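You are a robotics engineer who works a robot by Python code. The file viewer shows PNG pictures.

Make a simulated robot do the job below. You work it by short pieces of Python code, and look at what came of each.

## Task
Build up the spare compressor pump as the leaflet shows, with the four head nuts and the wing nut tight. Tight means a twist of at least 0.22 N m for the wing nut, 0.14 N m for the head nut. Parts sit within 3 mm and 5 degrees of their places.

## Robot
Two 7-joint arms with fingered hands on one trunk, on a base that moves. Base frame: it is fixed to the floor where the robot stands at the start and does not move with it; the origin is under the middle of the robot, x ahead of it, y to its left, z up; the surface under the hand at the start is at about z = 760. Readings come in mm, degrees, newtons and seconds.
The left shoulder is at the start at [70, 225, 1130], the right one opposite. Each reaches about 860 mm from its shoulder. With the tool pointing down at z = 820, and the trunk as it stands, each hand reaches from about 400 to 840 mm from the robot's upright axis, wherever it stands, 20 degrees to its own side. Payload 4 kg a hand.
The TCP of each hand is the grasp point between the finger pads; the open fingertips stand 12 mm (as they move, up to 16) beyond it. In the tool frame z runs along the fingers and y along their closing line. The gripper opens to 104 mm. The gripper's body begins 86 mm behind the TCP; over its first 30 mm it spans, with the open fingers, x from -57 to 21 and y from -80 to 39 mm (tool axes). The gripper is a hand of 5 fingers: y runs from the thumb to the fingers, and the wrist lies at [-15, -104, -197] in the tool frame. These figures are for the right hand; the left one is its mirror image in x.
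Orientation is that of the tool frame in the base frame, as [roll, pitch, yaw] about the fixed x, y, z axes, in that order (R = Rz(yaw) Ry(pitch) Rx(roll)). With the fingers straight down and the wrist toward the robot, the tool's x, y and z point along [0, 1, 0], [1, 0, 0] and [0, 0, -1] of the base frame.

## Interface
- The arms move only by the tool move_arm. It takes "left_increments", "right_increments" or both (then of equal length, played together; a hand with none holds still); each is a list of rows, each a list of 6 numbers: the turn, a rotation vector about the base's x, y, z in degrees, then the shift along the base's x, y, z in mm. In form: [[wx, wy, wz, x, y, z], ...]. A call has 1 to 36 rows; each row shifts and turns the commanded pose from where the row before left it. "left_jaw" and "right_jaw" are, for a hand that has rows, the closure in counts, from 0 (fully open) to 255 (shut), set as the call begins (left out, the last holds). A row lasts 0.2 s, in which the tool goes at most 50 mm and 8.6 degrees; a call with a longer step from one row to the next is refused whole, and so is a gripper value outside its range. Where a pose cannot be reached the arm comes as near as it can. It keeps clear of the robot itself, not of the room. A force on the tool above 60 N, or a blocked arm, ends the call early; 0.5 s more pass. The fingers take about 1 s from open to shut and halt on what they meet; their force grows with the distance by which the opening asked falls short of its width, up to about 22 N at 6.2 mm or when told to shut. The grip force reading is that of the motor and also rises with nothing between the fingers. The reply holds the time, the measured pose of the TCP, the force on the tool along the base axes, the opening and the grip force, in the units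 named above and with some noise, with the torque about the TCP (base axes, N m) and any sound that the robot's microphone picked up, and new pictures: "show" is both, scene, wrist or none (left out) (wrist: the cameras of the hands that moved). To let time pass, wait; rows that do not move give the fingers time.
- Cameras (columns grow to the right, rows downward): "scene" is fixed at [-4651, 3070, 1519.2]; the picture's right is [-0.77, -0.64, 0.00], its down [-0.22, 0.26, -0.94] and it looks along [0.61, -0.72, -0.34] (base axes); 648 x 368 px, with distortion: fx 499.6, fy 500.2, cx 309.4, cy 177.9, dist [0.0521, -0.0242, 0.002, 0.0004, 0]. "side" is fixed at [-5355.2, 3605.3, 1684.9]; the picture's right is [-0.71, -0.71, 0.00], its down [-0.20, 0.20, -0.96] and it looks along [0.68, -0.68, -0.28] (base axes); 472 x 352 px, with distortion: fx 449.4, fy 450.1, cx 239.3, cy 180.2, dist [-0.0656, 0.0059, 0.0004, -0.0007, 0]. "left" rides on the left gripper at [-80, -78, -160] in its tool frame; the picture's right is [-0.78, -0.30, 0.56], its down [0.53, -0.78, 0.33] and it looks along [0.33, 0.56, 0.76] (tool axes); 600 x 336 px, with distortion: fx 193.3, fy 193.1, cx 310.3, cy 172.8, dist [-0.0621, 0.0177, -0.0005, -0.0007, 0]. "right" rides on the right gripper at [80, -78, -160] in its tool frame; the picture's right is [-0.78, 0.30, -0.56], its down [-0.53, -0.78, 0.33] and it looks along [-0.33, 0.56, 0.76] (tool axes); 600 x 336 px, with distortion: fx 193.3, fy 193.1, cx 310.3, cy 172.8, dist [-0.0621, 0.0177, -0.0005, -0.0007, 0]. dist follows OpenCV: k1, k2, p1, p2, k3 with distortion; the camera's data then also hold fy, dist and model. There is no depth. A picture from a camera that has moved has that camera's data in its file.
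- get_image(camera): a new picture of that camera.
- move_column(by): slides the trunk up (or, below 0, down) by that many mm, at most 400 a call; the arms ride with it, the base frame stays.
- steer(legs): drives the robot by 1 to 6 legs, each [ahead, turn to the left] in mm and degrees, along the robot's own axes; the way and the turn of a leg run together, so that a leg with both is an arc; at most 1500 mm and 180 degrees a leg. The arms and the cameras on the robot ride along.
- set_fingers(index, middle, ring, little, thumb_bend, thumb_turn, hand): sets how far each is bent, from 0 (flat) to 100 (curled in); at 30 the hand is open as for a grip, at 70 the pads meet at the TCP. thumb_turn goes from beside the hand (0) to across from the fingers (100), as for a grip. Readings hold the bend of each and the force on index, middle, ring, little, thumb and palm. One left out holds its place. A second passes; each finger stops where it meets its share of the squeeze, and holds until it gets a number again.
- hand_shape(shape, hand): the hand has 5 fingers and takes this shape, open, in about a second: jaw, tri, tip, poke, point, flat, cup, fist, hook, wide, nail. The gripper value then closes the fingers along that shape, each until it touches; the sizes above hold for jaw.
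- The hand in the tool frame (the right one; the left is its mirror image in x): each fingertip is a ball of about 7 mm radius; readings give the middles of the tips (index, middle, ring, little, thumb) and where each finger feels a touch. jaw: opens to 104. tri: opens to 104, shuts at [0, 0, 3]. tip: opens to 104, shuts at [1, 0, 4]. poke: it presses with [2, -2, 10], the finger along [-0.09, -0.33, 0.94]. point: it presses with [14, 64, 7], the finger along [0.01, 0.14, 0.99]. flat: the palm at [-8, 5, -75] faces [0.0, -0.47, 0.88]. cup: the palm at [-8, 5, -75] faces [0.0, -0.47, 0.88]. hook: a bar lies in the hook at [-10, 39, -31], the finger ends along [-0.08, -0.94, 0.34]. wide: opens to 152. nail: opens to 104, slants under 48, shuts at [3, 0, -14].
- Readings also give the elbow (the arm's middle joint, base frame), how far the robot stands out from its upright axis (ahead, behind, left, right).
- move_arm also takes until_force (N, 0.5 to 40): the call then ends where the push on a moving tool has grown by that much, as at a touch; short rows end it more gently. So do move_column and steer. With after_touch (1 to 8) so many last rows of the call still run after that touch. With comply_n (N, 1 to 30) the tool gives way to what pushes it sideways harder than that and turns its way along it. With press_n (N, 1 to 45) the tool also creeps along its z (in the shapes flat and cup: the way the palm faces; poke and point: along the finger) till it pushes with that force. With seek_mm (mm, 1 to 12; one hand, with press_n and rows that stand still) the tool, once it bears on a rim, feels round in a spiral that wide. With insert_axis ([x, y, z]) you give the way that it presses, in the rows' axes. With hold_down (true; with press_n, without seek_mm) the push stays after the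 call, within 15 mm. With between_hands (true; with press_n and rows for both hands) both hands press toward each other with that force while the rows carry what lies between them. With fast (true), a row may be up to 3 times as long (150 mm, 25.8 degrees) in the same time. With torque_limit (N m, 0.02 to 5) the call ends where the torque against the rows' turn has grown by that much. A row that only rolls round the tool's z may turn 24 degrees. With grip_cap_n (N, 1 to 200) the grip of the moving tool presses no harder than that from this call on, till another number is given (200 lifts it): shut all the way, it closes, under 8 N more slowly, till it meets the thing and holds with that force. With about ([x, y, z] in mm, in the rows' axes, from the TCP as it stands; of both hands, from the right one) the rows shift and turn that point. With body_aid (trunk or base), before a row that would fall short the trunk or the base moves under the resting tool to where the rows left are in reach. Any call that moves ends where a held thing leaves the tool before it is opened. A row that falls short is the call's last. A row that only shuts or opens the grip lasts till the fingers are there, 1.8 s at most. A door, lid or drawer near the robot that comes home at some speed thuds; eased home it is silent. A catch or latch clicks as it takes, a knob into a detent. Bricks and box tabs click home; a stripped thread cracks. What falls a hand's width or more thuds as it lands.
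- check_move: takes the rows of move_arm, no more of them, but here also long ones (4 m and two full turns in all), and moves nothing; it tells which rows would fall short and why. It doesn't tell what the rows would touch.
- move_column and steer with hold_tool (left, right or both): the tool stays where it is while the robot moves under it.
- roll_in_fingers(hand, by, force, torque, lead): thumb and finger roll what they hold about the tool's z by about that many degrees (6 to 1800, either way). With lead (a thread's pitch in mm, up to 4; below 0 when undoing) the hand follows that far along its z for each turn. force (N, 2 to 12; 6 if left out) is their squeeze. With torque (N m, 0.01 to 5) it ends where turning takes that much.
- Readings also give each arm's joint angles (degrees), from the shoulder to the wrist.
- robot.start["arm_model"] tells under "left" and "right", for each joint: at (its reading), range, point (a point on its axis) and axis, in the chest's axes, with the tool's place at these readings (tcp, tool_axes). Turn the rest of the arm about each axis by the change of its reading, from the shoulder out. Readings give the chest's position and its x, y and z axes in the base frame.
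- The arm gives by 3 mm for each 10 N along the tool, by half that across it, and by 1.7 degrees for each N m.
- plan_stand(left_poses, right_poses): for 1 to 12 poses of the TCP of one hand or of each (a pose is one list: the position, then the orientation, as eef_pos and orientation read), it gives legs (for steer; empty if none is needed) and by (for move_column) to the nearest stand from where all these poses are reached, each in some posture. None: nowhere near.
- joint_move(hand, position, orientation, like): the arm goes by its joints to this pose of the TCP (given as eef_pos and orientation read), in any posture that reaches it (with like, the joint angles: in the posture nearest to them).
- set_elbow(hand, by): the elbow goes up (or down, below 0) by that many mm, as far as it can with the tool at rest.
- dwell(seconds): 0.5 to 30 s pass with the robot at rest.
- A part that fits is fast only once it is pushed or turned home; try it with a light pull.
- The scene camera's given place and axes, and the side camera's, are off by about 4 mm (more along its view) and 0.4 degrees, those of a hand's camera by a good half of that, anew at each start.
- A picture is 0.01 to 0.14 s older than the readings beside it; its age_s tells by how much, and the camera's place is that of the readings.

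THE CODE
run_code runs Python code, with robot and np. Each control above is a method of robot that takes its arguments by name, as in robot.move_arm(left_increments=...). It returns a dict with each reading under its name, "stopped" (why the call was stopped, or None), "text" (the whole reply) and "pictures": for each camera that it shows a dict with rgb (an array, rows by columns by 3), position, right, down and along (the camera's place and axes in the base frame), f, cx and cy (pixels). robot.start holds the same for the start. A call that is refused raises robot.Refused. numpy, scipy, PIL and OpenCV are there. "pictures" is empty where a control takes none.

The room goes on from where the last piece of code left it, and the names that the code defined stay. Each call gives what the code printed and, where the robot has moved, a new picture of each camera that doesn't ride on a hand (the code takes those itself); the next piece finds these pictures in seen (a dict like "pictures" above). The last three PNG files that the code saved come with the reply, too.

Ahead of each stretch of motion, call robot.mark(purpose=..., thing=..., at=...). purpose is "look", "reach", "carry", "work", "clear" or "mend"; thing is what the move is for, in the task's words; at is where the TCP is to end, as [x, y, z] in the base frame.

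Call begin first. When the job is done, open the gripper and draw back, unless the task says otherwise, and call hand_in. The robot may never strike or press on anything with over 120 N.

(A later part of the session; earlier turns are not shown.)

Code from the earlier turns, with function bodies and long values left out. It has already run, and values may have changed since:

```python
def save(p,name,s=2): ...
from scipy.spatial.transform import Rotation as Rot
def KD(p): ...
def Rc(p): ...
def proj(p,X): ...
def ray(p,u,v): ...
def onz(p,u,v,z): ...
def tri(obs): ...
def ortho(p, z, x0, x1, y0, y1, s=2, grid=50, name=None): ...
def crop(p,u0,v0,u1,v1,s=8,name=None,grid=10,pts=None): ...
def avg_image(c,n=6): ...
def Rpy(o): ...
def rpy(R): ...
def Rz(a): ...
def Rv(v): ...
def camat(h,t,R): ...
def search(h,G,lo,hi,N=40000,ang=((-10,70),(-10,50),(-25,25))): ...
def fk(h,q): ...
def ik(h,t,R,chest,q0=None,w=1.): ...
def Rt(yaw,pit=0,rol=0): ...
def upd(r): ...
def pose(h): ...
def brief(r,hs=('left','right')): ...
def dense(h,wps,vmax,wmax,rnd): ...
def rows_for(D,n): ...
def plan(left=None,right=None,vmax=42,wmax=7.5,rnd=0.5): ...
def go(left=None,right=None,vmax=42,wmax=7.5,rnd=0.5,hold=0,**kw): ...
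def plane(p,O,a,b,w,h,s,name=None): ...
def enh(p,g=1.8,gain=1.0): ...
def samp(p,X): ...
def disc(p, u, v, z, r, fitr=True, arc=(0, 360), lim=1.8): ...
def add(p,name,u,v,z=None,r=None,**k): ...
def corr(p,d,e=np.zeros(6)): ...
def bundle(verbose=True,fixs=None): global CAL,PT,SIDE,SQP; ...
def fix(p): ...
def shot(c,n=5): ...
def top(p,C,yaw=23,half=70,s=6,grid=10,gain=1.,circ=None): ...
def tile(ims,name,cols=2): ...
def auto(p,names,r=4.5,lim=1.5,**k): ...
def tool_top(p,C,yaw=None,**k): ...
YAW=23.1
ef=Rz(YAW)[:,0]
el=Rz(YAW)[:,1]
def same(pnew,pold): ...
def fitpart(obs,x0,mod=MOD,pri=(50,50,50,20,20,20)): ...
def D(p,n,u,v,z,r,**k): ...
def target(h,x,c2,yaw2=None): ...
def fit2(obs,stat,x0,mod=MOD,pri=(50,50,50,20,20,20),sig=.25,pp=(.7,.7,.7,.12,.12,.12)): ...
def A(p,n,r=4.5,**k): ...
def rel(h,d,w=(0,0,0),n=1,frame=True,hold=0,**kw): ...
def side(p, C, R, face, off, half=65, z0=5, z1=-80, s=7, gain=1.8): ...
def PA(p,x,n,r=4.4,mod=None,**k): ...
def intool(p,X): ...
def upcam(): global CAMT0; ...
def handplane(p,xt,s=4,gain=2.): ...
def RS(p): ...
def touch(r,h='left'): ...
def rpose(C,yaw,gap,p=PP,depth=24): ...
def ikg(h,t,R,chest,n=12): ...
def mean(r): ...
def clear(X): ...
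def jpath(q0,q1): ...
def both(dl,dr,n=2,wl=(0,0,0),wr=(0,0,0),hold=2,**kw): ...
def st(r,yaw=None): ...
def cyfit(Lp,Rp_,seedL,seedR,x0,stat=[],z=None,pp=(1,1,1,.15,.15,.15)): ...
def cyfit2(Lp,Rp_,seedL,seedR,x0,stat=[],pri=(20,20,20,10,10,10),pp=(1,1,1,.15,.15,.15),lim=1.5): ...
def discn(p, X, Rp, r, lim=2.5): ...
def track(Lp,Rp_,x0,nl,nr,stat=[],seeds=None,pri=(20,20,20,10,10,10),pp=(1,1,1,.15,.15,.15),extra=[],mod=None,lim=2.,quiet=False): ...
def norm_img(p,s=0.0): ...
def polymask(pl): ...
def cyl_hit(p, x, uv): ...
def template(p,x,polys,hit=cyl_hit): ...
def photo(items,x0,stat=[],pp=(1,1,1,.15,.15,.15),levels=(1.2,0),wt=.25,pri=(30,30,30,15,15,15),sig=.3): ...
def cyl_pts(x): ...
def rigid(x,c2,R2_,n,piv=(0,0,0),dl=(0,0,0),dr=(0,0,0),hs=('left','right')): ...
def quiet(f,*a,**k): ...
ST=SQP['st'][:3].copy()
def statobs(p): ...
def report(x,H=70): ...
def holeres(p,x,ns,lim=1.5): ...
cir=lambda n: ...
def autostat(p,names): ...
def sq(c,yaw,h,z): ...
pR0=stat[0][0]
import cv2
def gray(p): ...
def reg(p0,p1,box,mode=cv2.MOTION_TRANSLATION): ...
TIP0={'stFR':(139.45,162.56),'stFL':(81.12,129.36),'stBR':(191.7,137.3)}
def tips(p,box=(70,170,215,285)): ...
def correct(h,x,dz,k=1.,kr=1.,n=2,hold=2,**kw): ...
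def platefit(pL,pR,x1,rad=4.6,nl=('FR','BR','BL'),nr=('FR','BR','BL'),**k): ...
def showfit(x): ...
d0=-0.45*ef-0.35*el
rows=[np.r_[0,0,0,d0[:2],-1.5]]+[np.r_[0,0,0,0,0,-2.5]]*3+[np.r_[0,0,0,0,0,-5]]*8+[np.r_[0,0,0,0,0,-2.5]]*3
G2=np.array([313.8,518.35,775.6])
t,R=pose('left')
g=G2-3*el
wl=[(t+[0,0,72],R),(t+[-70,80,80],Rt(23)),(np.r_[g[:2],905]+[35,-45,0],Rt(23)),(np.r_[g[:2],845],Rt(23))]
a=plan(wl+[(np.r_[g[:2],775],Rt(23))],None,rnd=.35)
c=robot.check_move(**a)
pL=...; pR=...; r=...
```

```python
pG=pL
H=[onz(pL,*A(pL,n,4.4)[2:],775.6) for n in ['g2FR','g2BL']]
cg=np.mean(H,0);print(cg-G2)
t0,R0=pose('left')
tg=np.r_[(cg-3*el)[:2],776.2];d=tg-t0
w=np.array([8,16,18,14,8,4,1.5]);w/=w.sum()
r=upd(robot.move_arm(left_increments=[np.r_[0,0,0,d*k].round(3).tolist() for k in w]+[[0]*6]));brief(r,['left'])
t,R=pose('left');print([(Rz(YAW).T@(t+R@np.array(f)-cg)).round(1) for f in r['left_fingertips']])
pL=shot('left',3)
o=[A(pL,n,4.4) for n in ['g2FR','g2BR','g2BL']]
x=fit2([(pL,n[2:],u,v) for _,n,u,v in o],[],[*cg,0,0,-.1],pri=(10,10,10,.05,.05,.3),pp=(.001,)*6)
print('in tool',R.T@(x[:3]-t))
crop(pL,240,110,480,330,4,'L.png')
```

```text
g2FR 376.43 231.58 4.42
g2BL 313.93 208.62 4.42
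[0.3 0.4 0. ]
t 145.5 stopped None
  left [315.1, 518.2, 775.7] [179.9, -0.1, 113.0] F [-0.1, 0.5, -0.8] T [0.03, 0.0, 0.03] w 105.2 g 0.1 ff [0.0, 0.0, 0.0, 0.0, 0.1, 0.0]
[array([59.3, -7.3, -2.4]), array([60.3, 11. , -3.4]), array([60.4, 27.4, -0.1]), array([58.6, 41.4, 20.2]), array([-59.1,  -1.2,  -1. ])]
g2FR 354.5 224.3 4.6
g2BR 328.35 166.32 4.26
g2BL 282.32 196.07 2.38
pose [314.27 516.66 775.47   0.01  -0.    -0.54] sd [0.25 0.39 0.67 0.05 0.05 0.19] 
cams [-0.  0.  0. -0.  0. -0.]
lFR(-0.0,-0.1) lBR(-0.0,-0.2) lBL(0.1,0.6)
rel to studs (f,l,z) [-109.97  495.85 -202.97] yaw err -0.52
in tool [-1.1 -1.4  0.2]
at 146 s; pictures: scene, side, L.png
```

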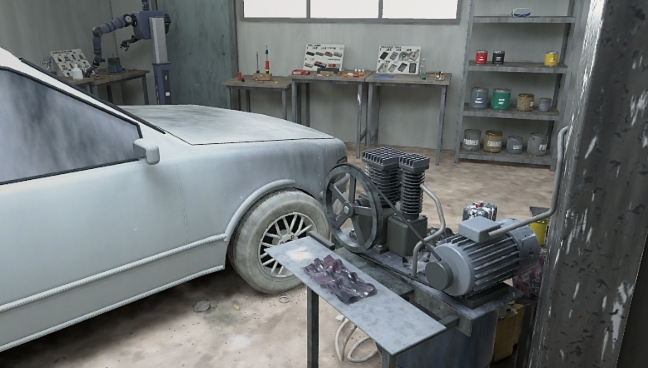

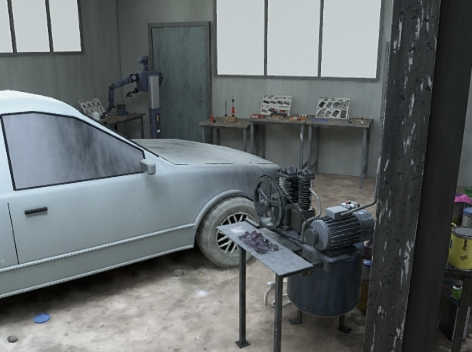

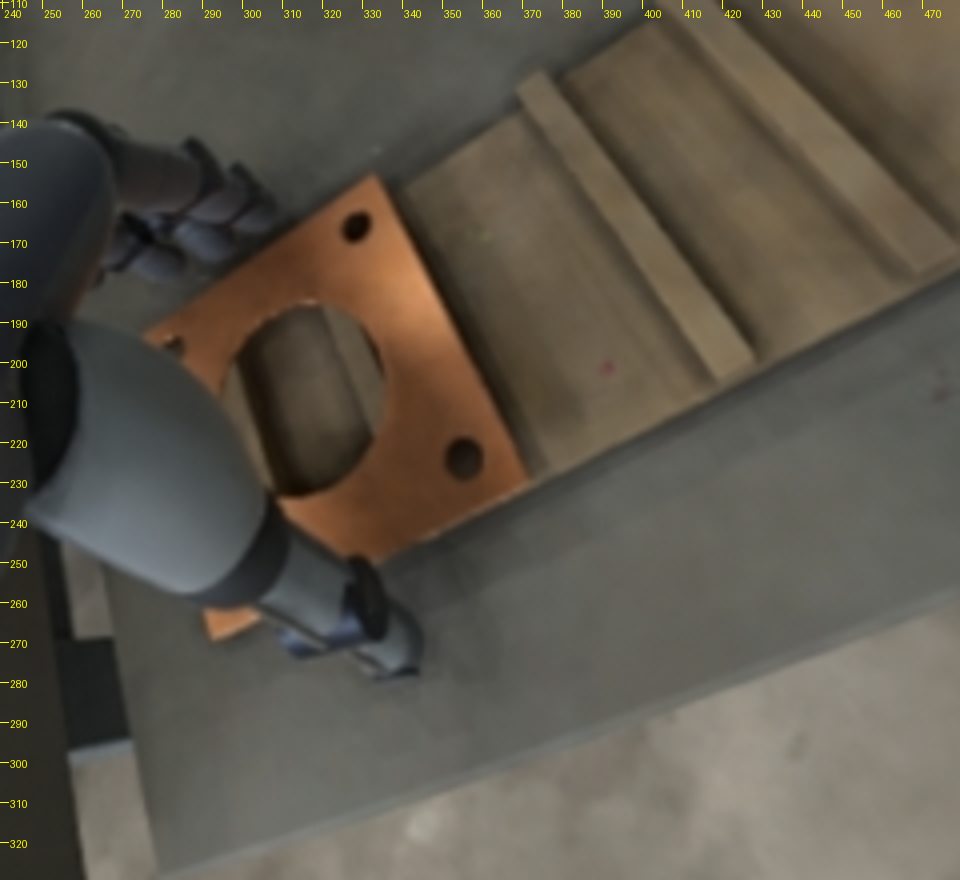

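```python
r=rel('left',[-1.0,-3.2,-0.8],n=1,hold=5,left_jaw=255,grip_cap_n=8);print(touch(r),r['left_fingertips'])
if 80<r['left_grip_width']<92:
    robot.mark(purpose="carry",thing="orange gasket",at=[float(ST[0]),float(ST[1]-3),942])
    r=upd(robot.move_arm(left_increments=[[0,0,0,0,0,z] for z in (2,5,8,8,4,0)]));brief(r,['left']);print(touch(r))
pL=shot('left',3);crop(pL,240,110,480,330,4,'L.png')
```

```text
t 147.2 stopped None
  left [316.7, 512.4, 776.6] [179.8, -0.1, 113.0] F [0.4, -0.3, 0.5] T [0.01, 0.02, 0.01] w 84.8 g 7.4 ff [4.0, 2.2, 1.6, 0.0, 7.8, 0.1]
['left_touch: [[-6.4, 45.3, 0.8], [11.4, 43.7, 0.9], [28.0, 43.6, 0.8], -, [-0.2, -43.4, 1.0]]'] [[-6.0, 49.7, 4.2], [11.2, 48.8, 4.1], [27.5, 48.5, 0.0], [42.1, 46.8, -14.2], [0.1, -48.5, 2.7]]
t 148.7 stopped None
  left [315.7, 513.4, 802.6] [179.8, -0.1, 113.0] F [-0.5, 0.8, -0.4] T [0.0, 0.03, 0.0] w 84.8 g 7.9 ff [4.2, 2.3, 1.5, 0.0, 7.7, 0.0]
['left_touch: [[-5.4, 44.5, 0.5], [10.8, 44.4, 2.0], [27.9, 44.6, 0.7], -, [-0.6, -42.6, 0.4]]']
at 149 s; pictures: scene, side, L.png
```

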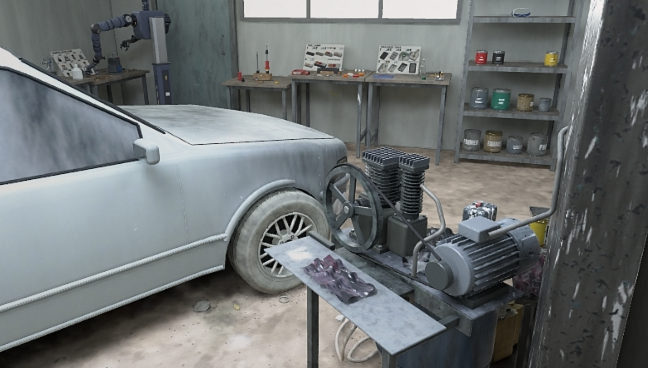

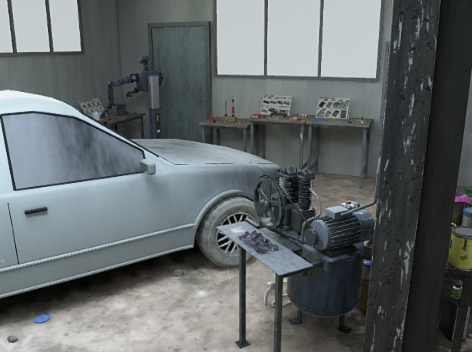

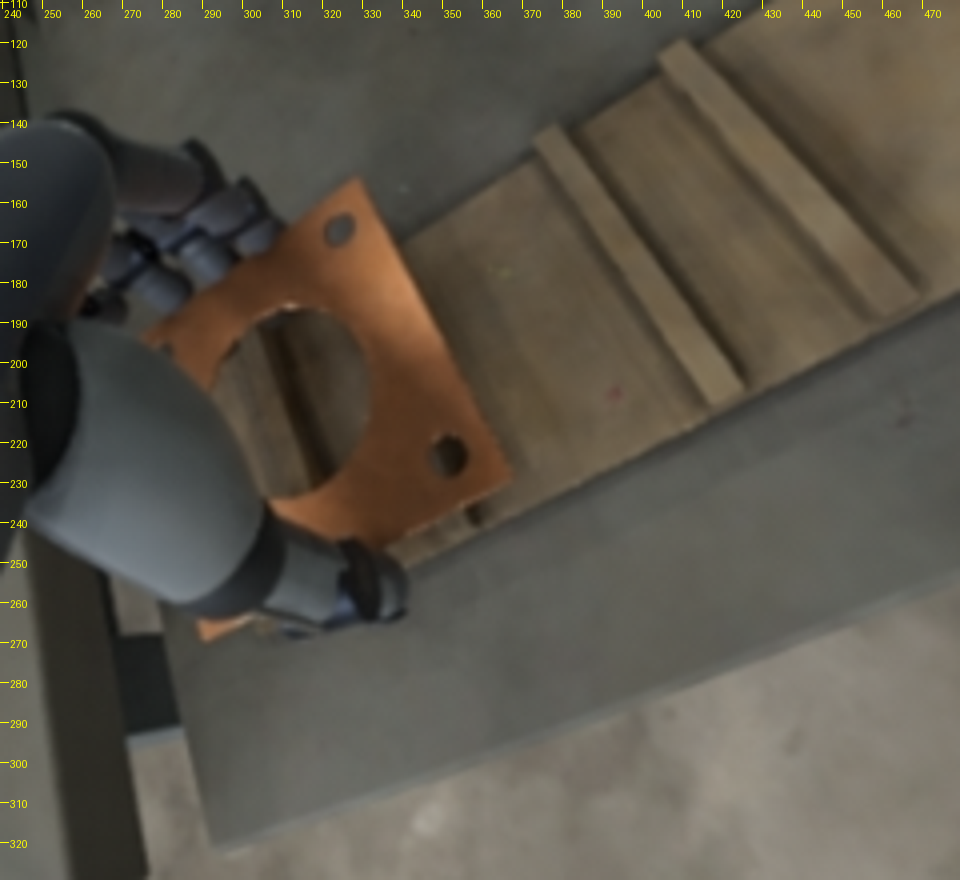

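```python
t,R=pose('left');z=t[2]-1
obg=[D(pL,'FR',351.6,223.5,z,4.5,fitr=False),D(pL,'BR',324.3,167,z,4.5,fitr=False),D(pL,'C',310,210,z,24,arc=(170,400)),(pL,'cBR',328.7,153.6),(pL,'cFR',367.7,229.5),(pL,'cFL',289.5,269.8)]
x=fit2(obg,[],[t[0],t[1]+3,z,0,0,0],pri=(10,10,1.5,5,1,3),pp=(.001,)*6)
ct=R.T@(x[:3]-t);Rin=R.T@Rz(YAW)@Rv(x[3:]);print('in tool',ct)
R1=Rz(23.09)@Rin.T;print(rpy(R1))
hv=np.r_[ST[:2]+0.8*ef[:2],986.5]-R1@ct
r=go([(t+[10,-10,50],R),(np.array([420,340,990]),R1),(hv+[-60,50,36],R1),(hv+[0,0,24],R1),(hv,R1)],vmax=40,rnd=0.6,hold=1)
pL=shot('left',5);pR=shot('right',5)
x1=np.array([ST[0],ST[1],986.5,0,0,0]);showfit(x1)
```

```text
FR 351.79 223.67 4.5
BR 324.34 166.96 4.5
C 310.85 209.62 24.62
pose [313.07 516.63 802.8    0.43  -0.46   1.  ] sd [0.15 0.29 0.42 0.6  0.51 0.15] 
cams [ 0.  0.  0. -0.  0.  0.]
lFR(-0.5,0.0) lBR(0.1,0.1) lC(-0.5,-0.3) lcBR(0.2,0.1) lcFR(0.3,-0.0) lcFL(0.2,0.0)
rel to studs (f,l,z) [-111.09  496.3  -175.64] yaw err 1.01
in tool [ 4.  -1.2 -0.2]
[-179.7    0.3  112. ]
t 153.1 stopped None
  left [614.4, 99.0, 985.6] [-179.6, 0.4, 111.7] F [0.3, 0.0, -0.5] T [0.0, 0.01, 0.03] w 84.5 g 8.0 ff [4.2, 2.2, 0.8, 0.1, 7.1, 0.0]
at 153 s; pictures: scene, side, a.png
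```

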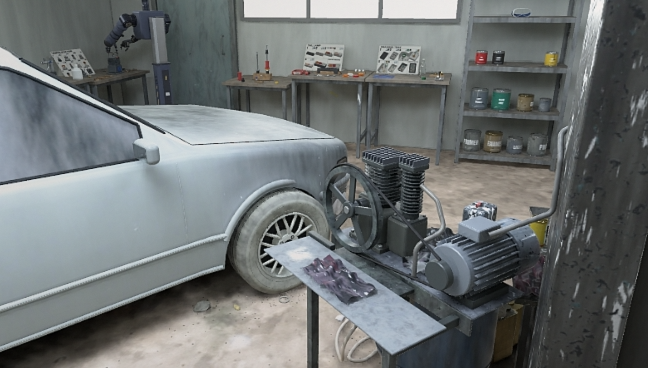

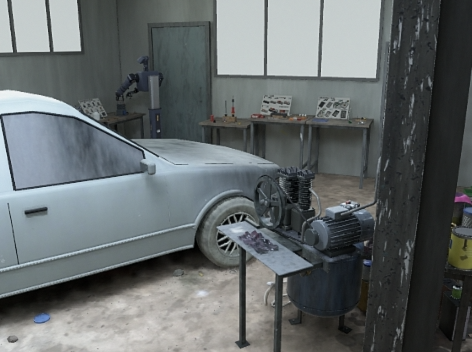

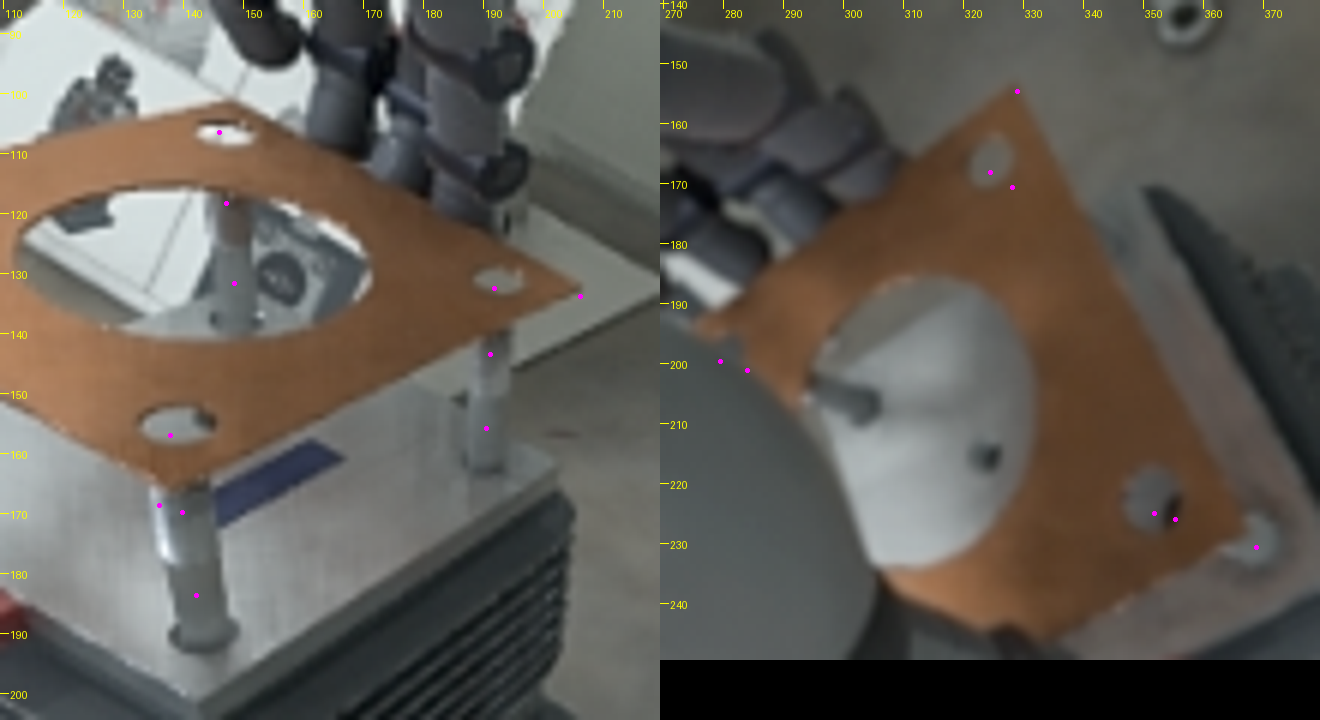

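```python
def tips(p,box=(70,205,215,290)):
    cc,M,fT=reg(pR0,p,box,cv2.MOTION_TRANSLATION);print('reg',round(cc,3),M[:,2]-box[:2])
    return [(p,n,*fT(*q)) for n,q in TIP0.items()]
z=986.5
ob=[D(pR,'FR',138.8,155.2,z,4.6,fitr=False),D(pR,'BR',192.5,131,z,4.6,fitr=False),D(pR,'BL',147,106.6,z,4.6,fitr=False),D(pR,'C',142,127,z,24.5),
    D(pL,'FR',351.6,222.7,z,4.6,fitr=False),D(pL,'BR',324.5,166,z,4.6,fitr=False),D(pL,'C',311,209,z,24.5,arc=(170,400),fitr=False)]
x=fit2(ob,tips(pR)*3+autostat(pR,['nut1','nut2','nut3','filt','ring'])+autostat(pL,['nut1','nut2','nut3','nut4','lid','filt','ring']),x1)
showfit(x)
```

```text
FR 139.64 155.45 4.6
BR 192.86 131.31 4.6
BL 147.09 107.19 4.6
C 143.11 127.25 24.53
FR 351.58 222.66 4.6
BR 324.78 166.55 4.6
C 310.94 208.99 24.5
reg 0.983 [-0.2  0.2]
pose [610.88 103.56 986.78  -1.53   0.49   0.36] sd [0.23 0.56 0.5  0.39 0.42 0.17] 
cams [ 0.51  0.79 -0.49  0.04 -0.04  0.01 -0.3   0.47 -0.45 -0.03 -0.06 -0.2 ]
rFR(-0.1,-0.3) rBR(-0.0,0.1) rBL(-0.1,-0.2) rC(0.5,0.4) lFR(0.1,0.1) lBR(-0.2,-0.0) lC(-0.0,0.1) rstFR(-0.1,0.1) rstFL(-0.1,-0.1) rstBR(0.2,0.2) rstFR(-0.1,0.1) rstFL(-0.1,-0.1) rstBR(0.2,0.2) rstFR(-0.1,0.1) rstFL(-0.1,-0.1) rstBR(0.2,0.2) rnut1(0.0,-0.1) rnut2(0.1,0.0) rnut3(0.0,-0.3) rfilt(0.0,0.1) rring(-0.1,-0.0) lnut1(-0.1,-0.1) lnut2(0.2,0.0) lnut3(0.1,-0.1) lnut4(-0.0,0.1) llid(-0.2,-0.0) lfilt(-0.1,-0.1) lring(0.2,0.0)
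rel to studs (f,l,z) [ 0.78 -0.49  8.33] yaw err 0.38
at 153 s; pictures: a.png
```

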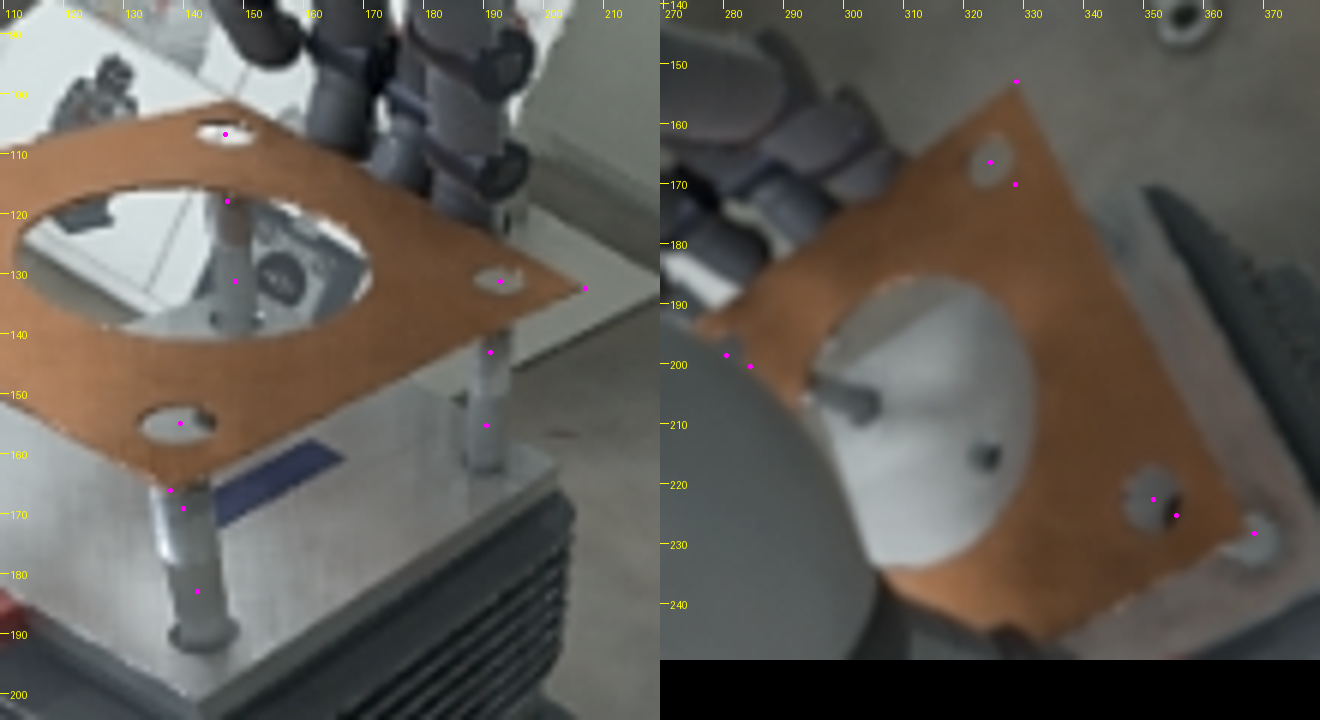

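```python
def corr_inc(h,x,kr=1.):
    t,R=pose(h)
    dR=Rz(YAW)@Rv(-kr*np.array([x[3],x[4],x[5]+YAW-SQP['st'][3]]))@Rz(YAW).T
    c2=np.r_[SQP['st'][:2],x[2]]
    t2=c2+dR@(t-x[:3]);return np.r_[Rot.from_matrix(dR).as_rotvec(degrees=True),t2-t]
c=corr_inc('left',x,0.9);print(c)
rows=[c+[0,0,0,0,0,-1.5]]+[np.r_[0,0,0,0,0,-2.2]]*4+[np.r_[0,0,0,0,0,-5]]*6+[np.r_[0,0,0,0,0,-2.5]]*3
r=upd(robot.move_arm(left_increments=[a.round(3).tolist() for a in rows],until_force=2.5));brief(r,['left']);print(touch(r))
pL=shot('left',3);pR=shot('right',3)
tile([crop(enh(pR,1.3),60,85,220,225,5),crop(enh(pL,1.3),250,130,400,270,5)],'a.png')
```

```text
[ 1.4  0.1 -0.3 -0.9  0.2 -0.1]
t 156.1 stopped stopped in row 13 (left hand): the force on the tool changed by as much as was asked; the commanded pose now lies on the row's line, as far along as the tool got
  left [612.7, 100.9, 947.5] [-180.0, -1.1, 111.8] F [0.9, -1.6, 0.0] T [-0.05, 0.02, 0.0] w 84.5 g 8.0 ff [4.2, 2.4, 1.0, 0.2, 7.5, 0.1]
['left_touch: [[-6.3, 44.7, 1.3], [11.7, 45.2, 1.5], [27.9, 44.3, 1.4], -, [-0.1, -43.3, 2.0]]']
at 156 s; pictures: scene, side, a.png
```

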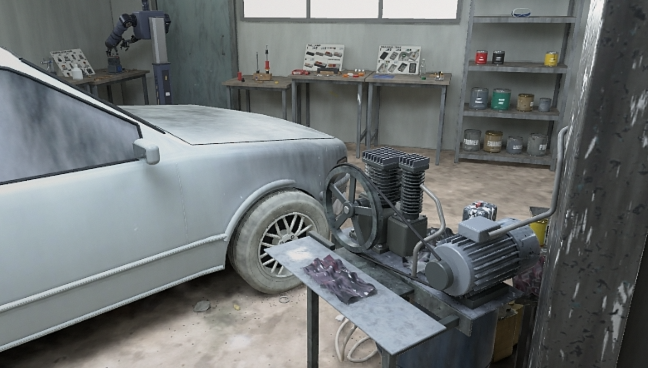

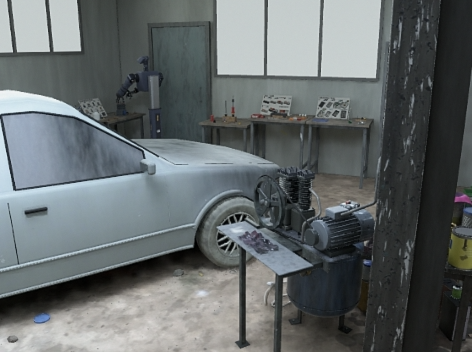

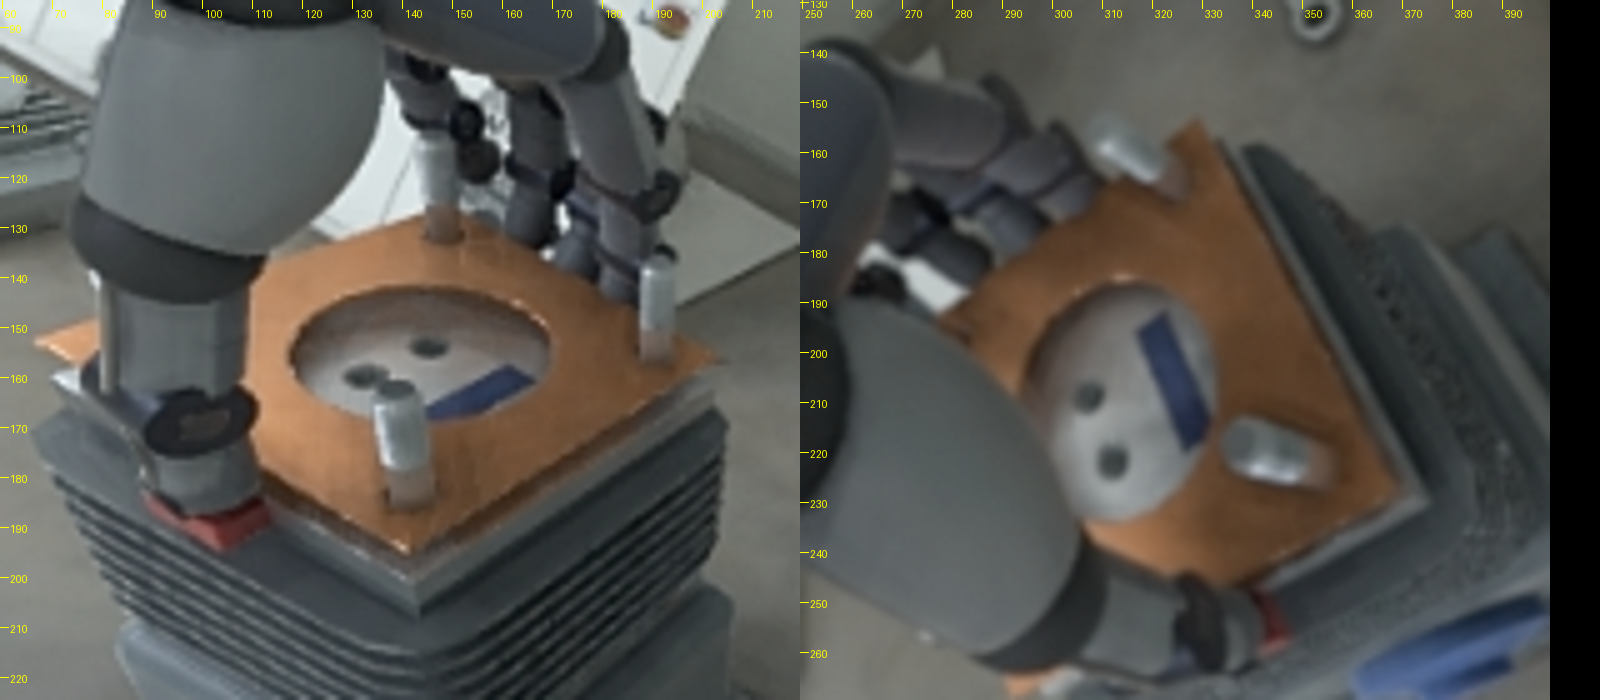

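```python
robot.mark(purpose="clear",thing="orange gasket",at=[612.7,100.9,1010])
r=rel('left',[0,0,1.0],n=2,left_jaw=82);print(touch(r))
pR=shot('right',5)
crop(enh(pR,1.3),60,85,220,225,6,'a.png')
HD=np.array([552.7,479.6,786.5])
hp=[PT[n] for n in ['hdFR','hdFL','hdBR','hdBL']]
tile([crop(enh(pG,1.2),320,25,405,115,9,pts=hp),crop(enh(pR0,1.3),0,70,100,145,8,pts=hp)],'b.png')
```

```text
t 157.5 stopped None
  left [612.1, 101.3, 948.6] [179.9, -1.1, 111.8] F [-0.2, 0.3, -0.3] T [0.02, 0.0, 0.04] w 103.4 g 0.1 ff [0.0, 0.0, 0.0, 0.1, 0.0, 0.1]
[]
at 158 s; pictures: scene, side, a.png, b.png
```

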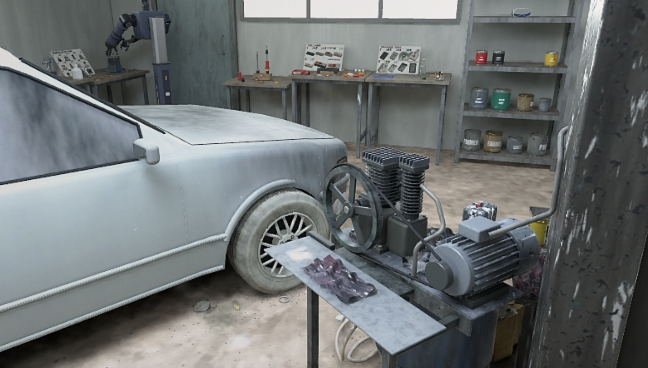

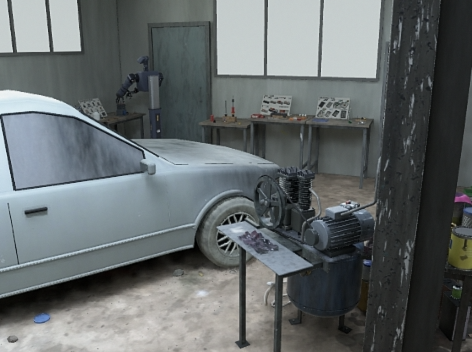

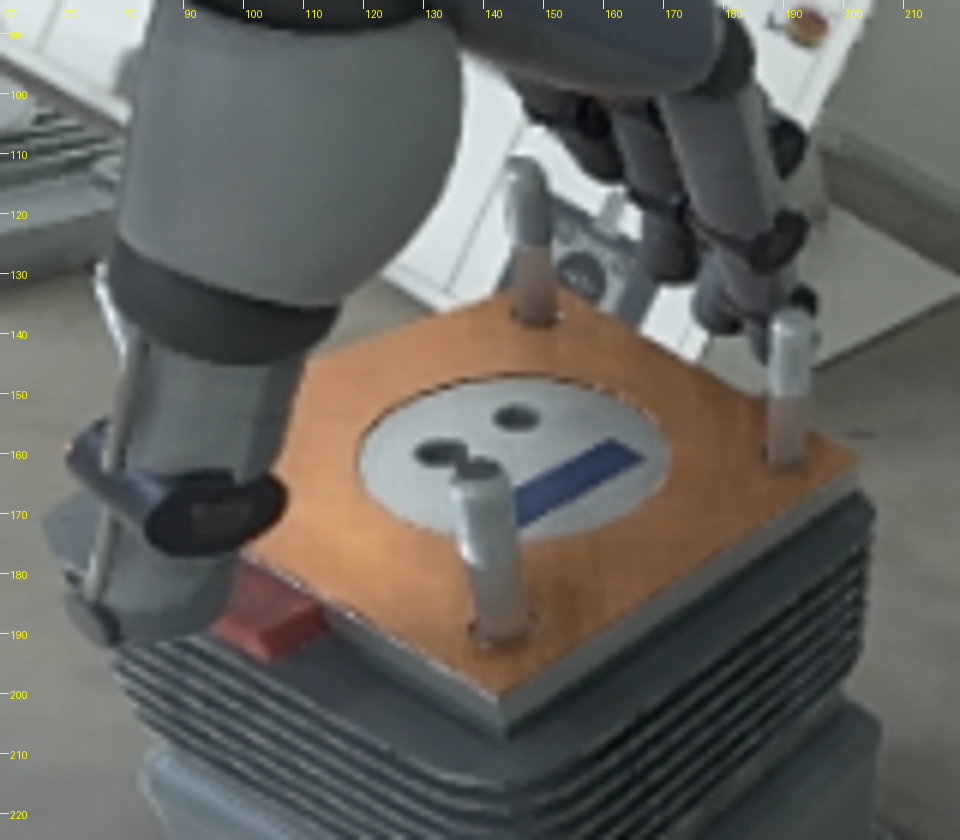

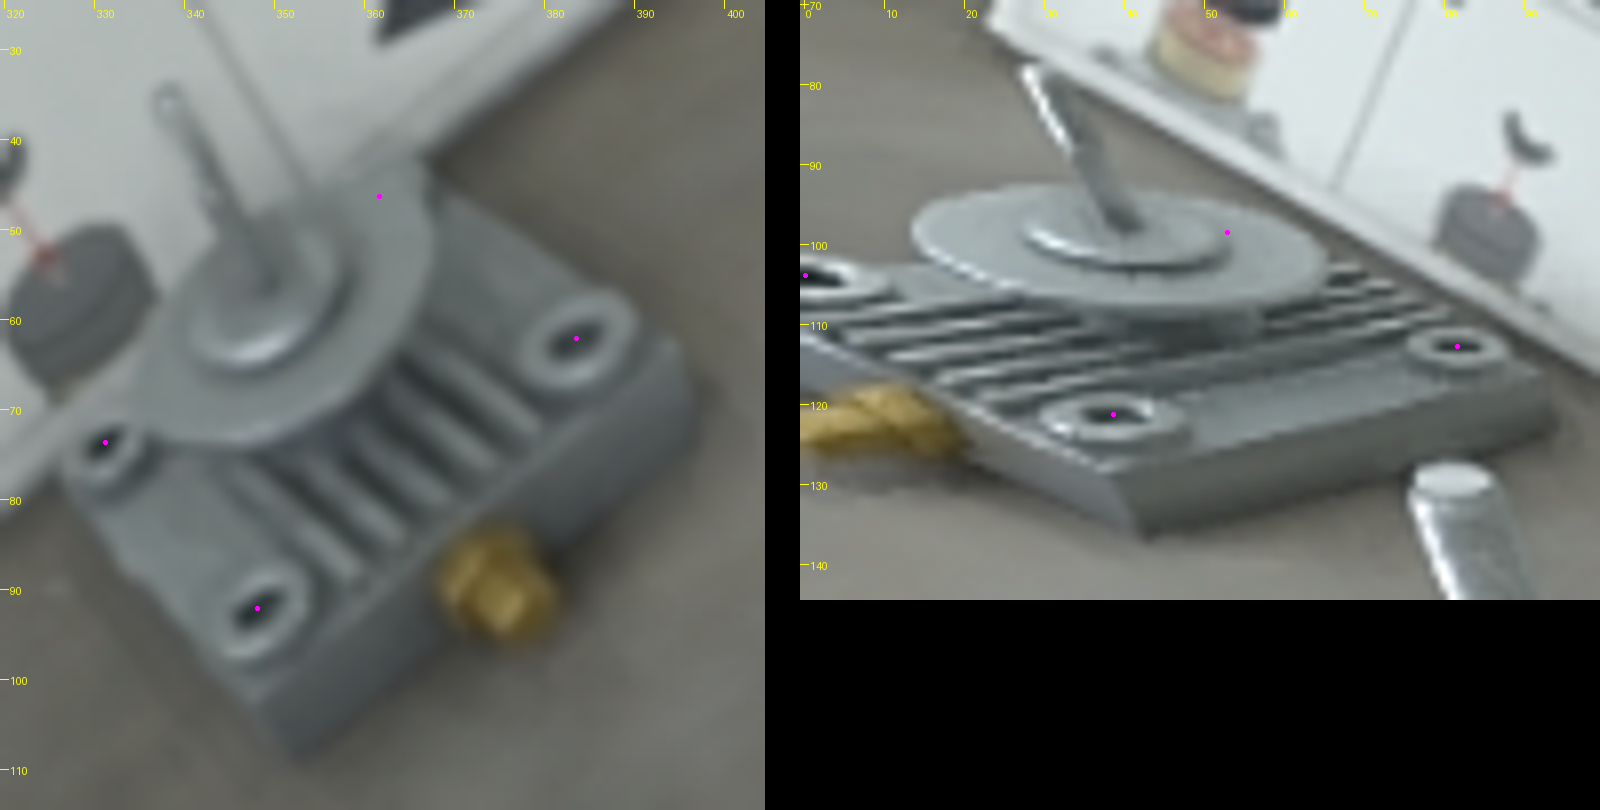

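```python
def T2(a,b): 
    X=tri([(pG,*a),(pR0,*b)]);return X
Rh=Rz(26.12)
for n,a,b in [('studtop',(338.3,35.5),(29.3,77.8)),('studbase',(349,57),(40.3,98.2)),('FRtop',(394.5,61.5),(38.5,128.3)),('FRbot',(397.3,72),(42.7,136.8)),('bossFR',(383.3,62.2),(38.3,121.2))]:
    X=T2(a,b);X=X[0] if isinstance(X,tuple) else X
    print(n,X.round(1),(Rh.T@(X-HD)).round(1))
def circ(c,r,z,n=36): return [np.r_[c[0]+r*np.cos(a),c[1]+r*np.sin(a),z] for a in np.linspace(0,2*np.pi,n,endpoint=False)]
pts=circ(HD,30,806)+circ(HD,13,809,16)+sq(HD,26.12,44,783)+sq(HD,26.12,44,762.7)+[HD+Rh@[-f,0,-13] for f in (44,54,64,74)]
tile([crop(enh(pG,1.2),320,25,405,115,9,pts=pts),crop(enh(pR0,1.3),0,70,100,145,8,pts=pts)],'b.png')
```

```text
studtop [552.  479.1 850.2] [-0.9 -0.2 63.7]
studbase [552.3 479.7 810.7] [-0.3  0.3 24.2]
FRtop [534.1 420.7 781.3] [-42.6 -44.7  -5.2]
FRbot [533.3 421.2 761. ] [-43.1 -43.9 -25.5]
bossFR [537.3 435.7 786.7] [-33.2 -32.6   0.2]
at 158 s; pictures: b.png
```

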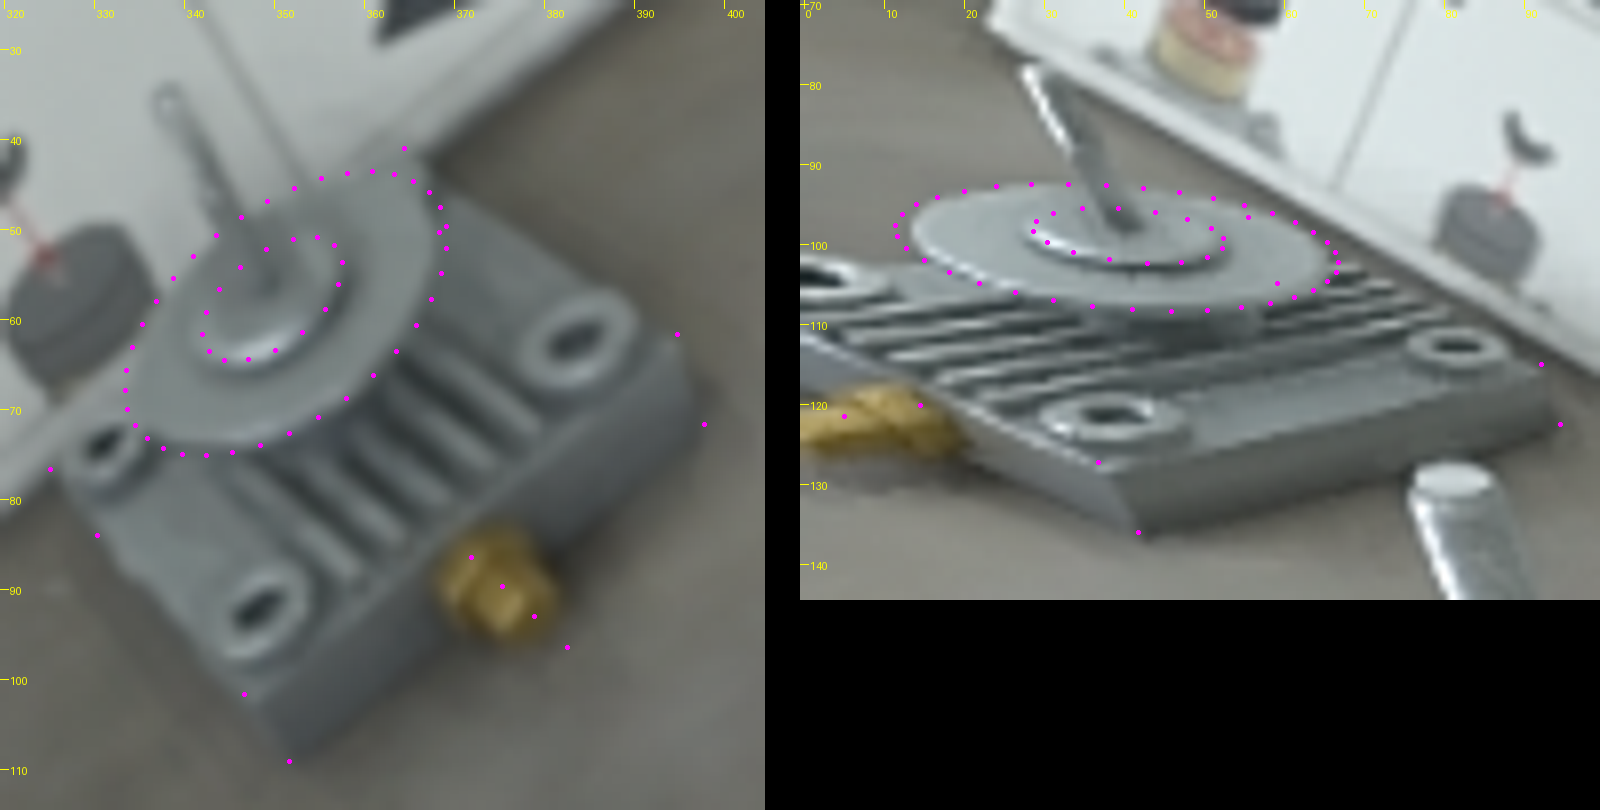

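```python
t,R=pose('left');Rh_=Rt(26.1)
g=HD-2.0*el
wl=[(t+[0,0,58],R),(t+[-25,90,62],Rt(23)),(np.r_[g[:2],925]+[5,-50,0],Rh_),(np.r_[g[:2],878],Rh_)]
a=plan(wl+[(np.r_[g[:2],803],Rh_)],None,rnd=.35);c=robot.check_move(**a);print(c['text'])
if 'every row' in c['text']:
    robot.mark(purpose="reach",thing="head",at=[float(g[0]),float(g[1]),804])
    r=go(wl,None,rnd=.35)
    r=upd(robot.hand_shape(shape='tri',hand='left'));print(r['left_fingertips'],r['left_eef_pos'])
    pL=shot('left',5);pR=shot('right',5);save(pL,'L.png')
    pts=circ(HD,28,806)+circ(HD,13,810,16)+hp+[np.r_[HD[:2],850]]
    crop(enh(pL,1.3),260,130,430,300,6,'a.png',pts=pts)
    print(r['left_joint angles'],r['left_elbow'])
```

```text
every row is in reach
left fingertips at the last pose, as now bent (base frame): [[607.0, 497.0, 800.0], [600.0, 512.0, 799.0], [594.0, 527.0, 803.0], [585.0, 541.0, 822.0], [499.0, 452.0, 801.0]]
t 160.8 stopped None
  left [552.3, 477.4, 878.1] [-180.0, 0.1, 115.7] F [0.5, 1.3, 0.2] T [0.0, 0.01, -0.01] w 103.4 g 0.1 ff [0.0, 0.0, 0.0, 0.0, 0.0, 0.0]
[[-8.1, 59.1, 3.5], [9.0, 59.4, 4.4], [24.7, -6.2, -53.5], [36.3, -9.2, -56.8], [-0.8, -58.5, 1.6]] [552.2, 477.3, 877.9]
[20.8, 55.6, -34.8, 81.9, 30.5, -50.0, 51.0] [155.7, 492.0, 1154.8]
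at 162 s; pictures: scene, side, L.png, a.png
```

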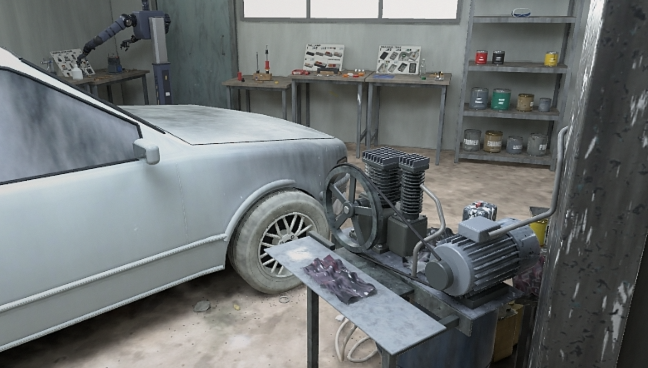

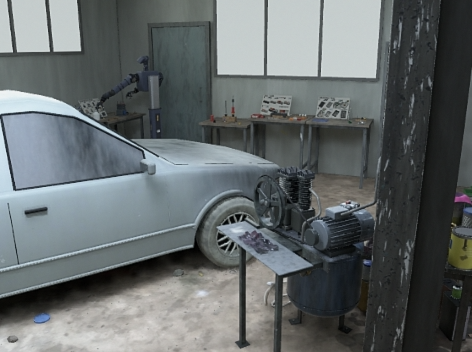

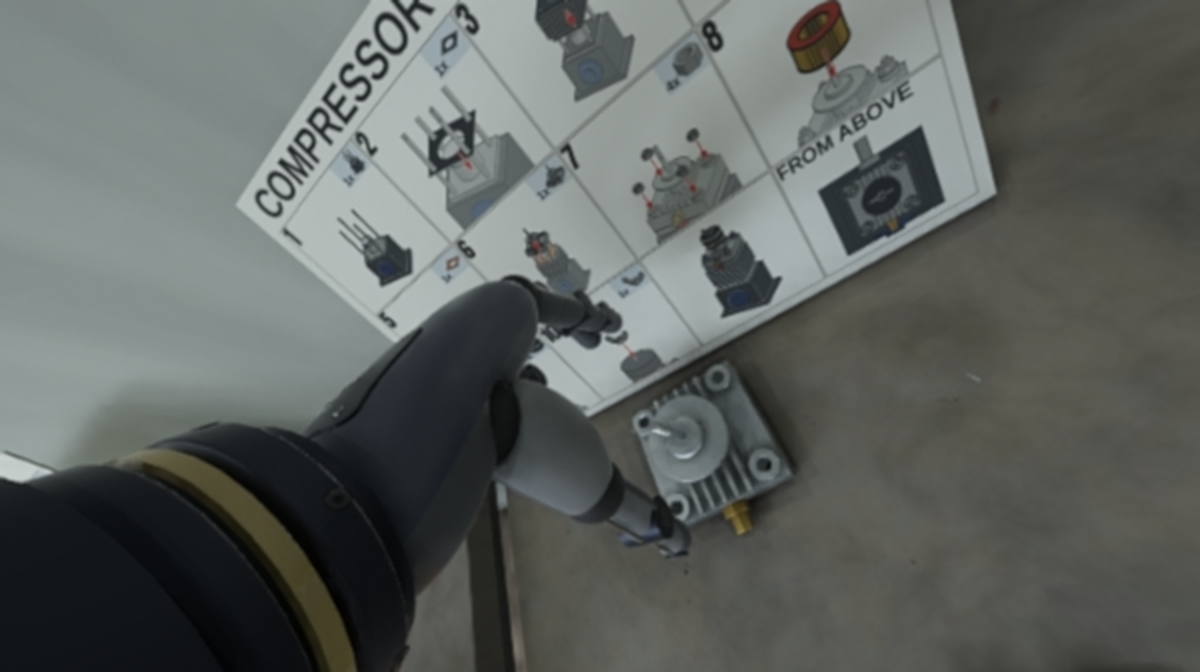

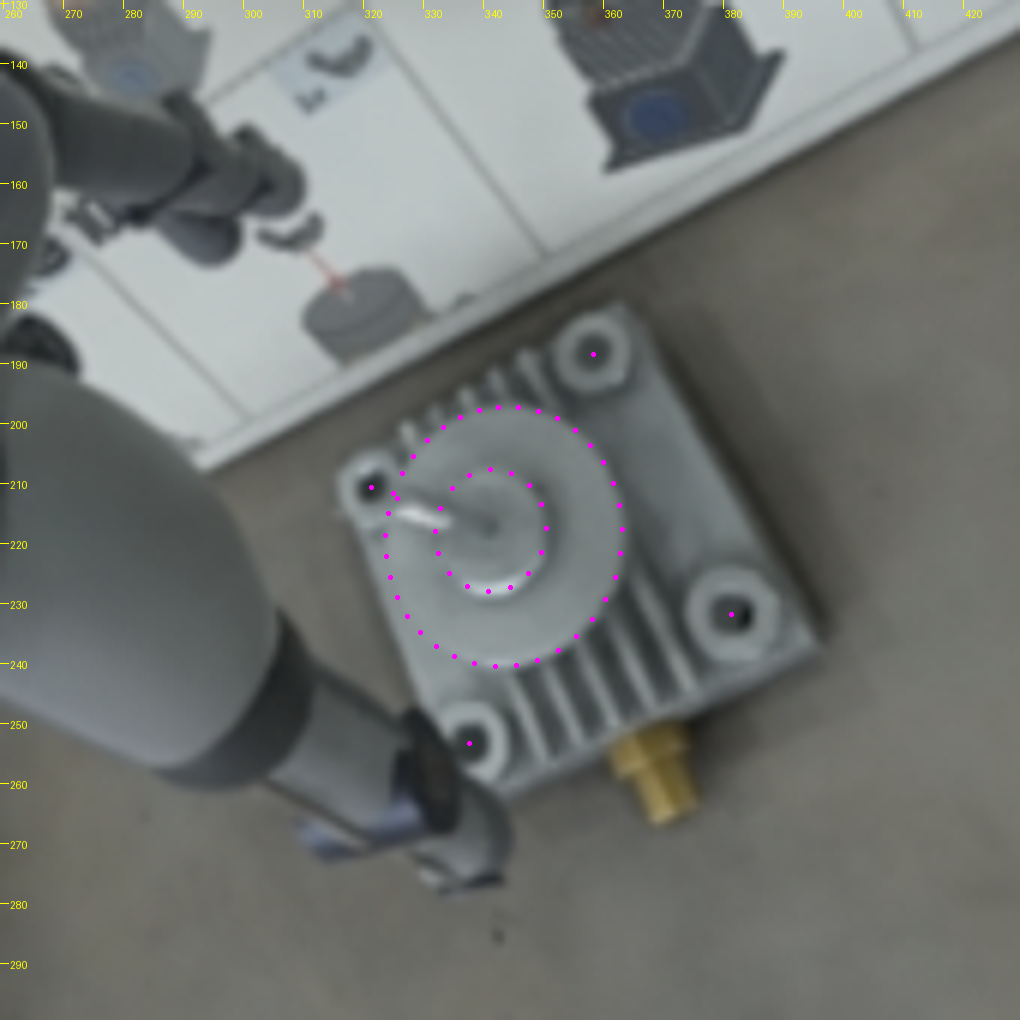

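```python
pH0=pL
t0,R0=pose('left')
tg=np.r_[(HD-0.5*el)[:2],805];d=tg-t0
w=np.array([8,16,18,15,9,5,2.]);w/=w.sum()
r=upd(robot.move_arm(left_increments=[np.r_[0,0,0,d*k].round(3).tolist() for k in w]+[[0]*6],left_jaw=80));brief(r,['left'])
t,R=pose('left');print([(Rz(26.1).T@(t+R@np.array(f)-np.r_[HD[:2],806])).round(1) for f in r['left_fingertips']])
pL=shot('left',4)
crop(enh(pL,1.3),250,130,420,300,6,'a.png',pts=pts)
o=[D(pL,'FR',*proj(pL,PT['hdFR']),786.5,9.5,arc=(0,360)),D(pL,'BR',*proj(pL,PT['hdBR']),786.5,9.5),D(pL,'disc',*proj(pL,np.r_[HD[:2],806]),806,28,arc=(170,400))]
print([ (R.T@(onz(pL,u,v,z)-t)).round(1) for (_,_,u,v),z in zip(o,(786.5,786.5,806))])
```

```text
t 163.9 stopped None
  left [554.1, 479.5, 805.1] [-180.0, 0.1, 115.7] F [0.0, -0.2, 0.3] T [-0.01, 0.03, 0.0] w 71.3 g 0.0 ff [0.0, 0.0, 0.1, 0.0, 0.0, 0.1]
[array([ 44.6, -10. ,  -5.6]), array([44.8,  8.2, -4.7]), array([-5.8, 24.6, 53.8]), array([-5.9, 35.6, 60.6]), array([-42.1,  -0.2,  -3.7])]
FR 362.74 224.21 9.94
BR 336.67 172.08 9.51
disc 312.71 206.87 28.6
[array([-33.2, -34.1,  18.7]), array([-32.2,  29.9,  18.7]), array([ 0.6, -1.1, -0.9])]
at 164 s; pictures: scene, side, a.png
```

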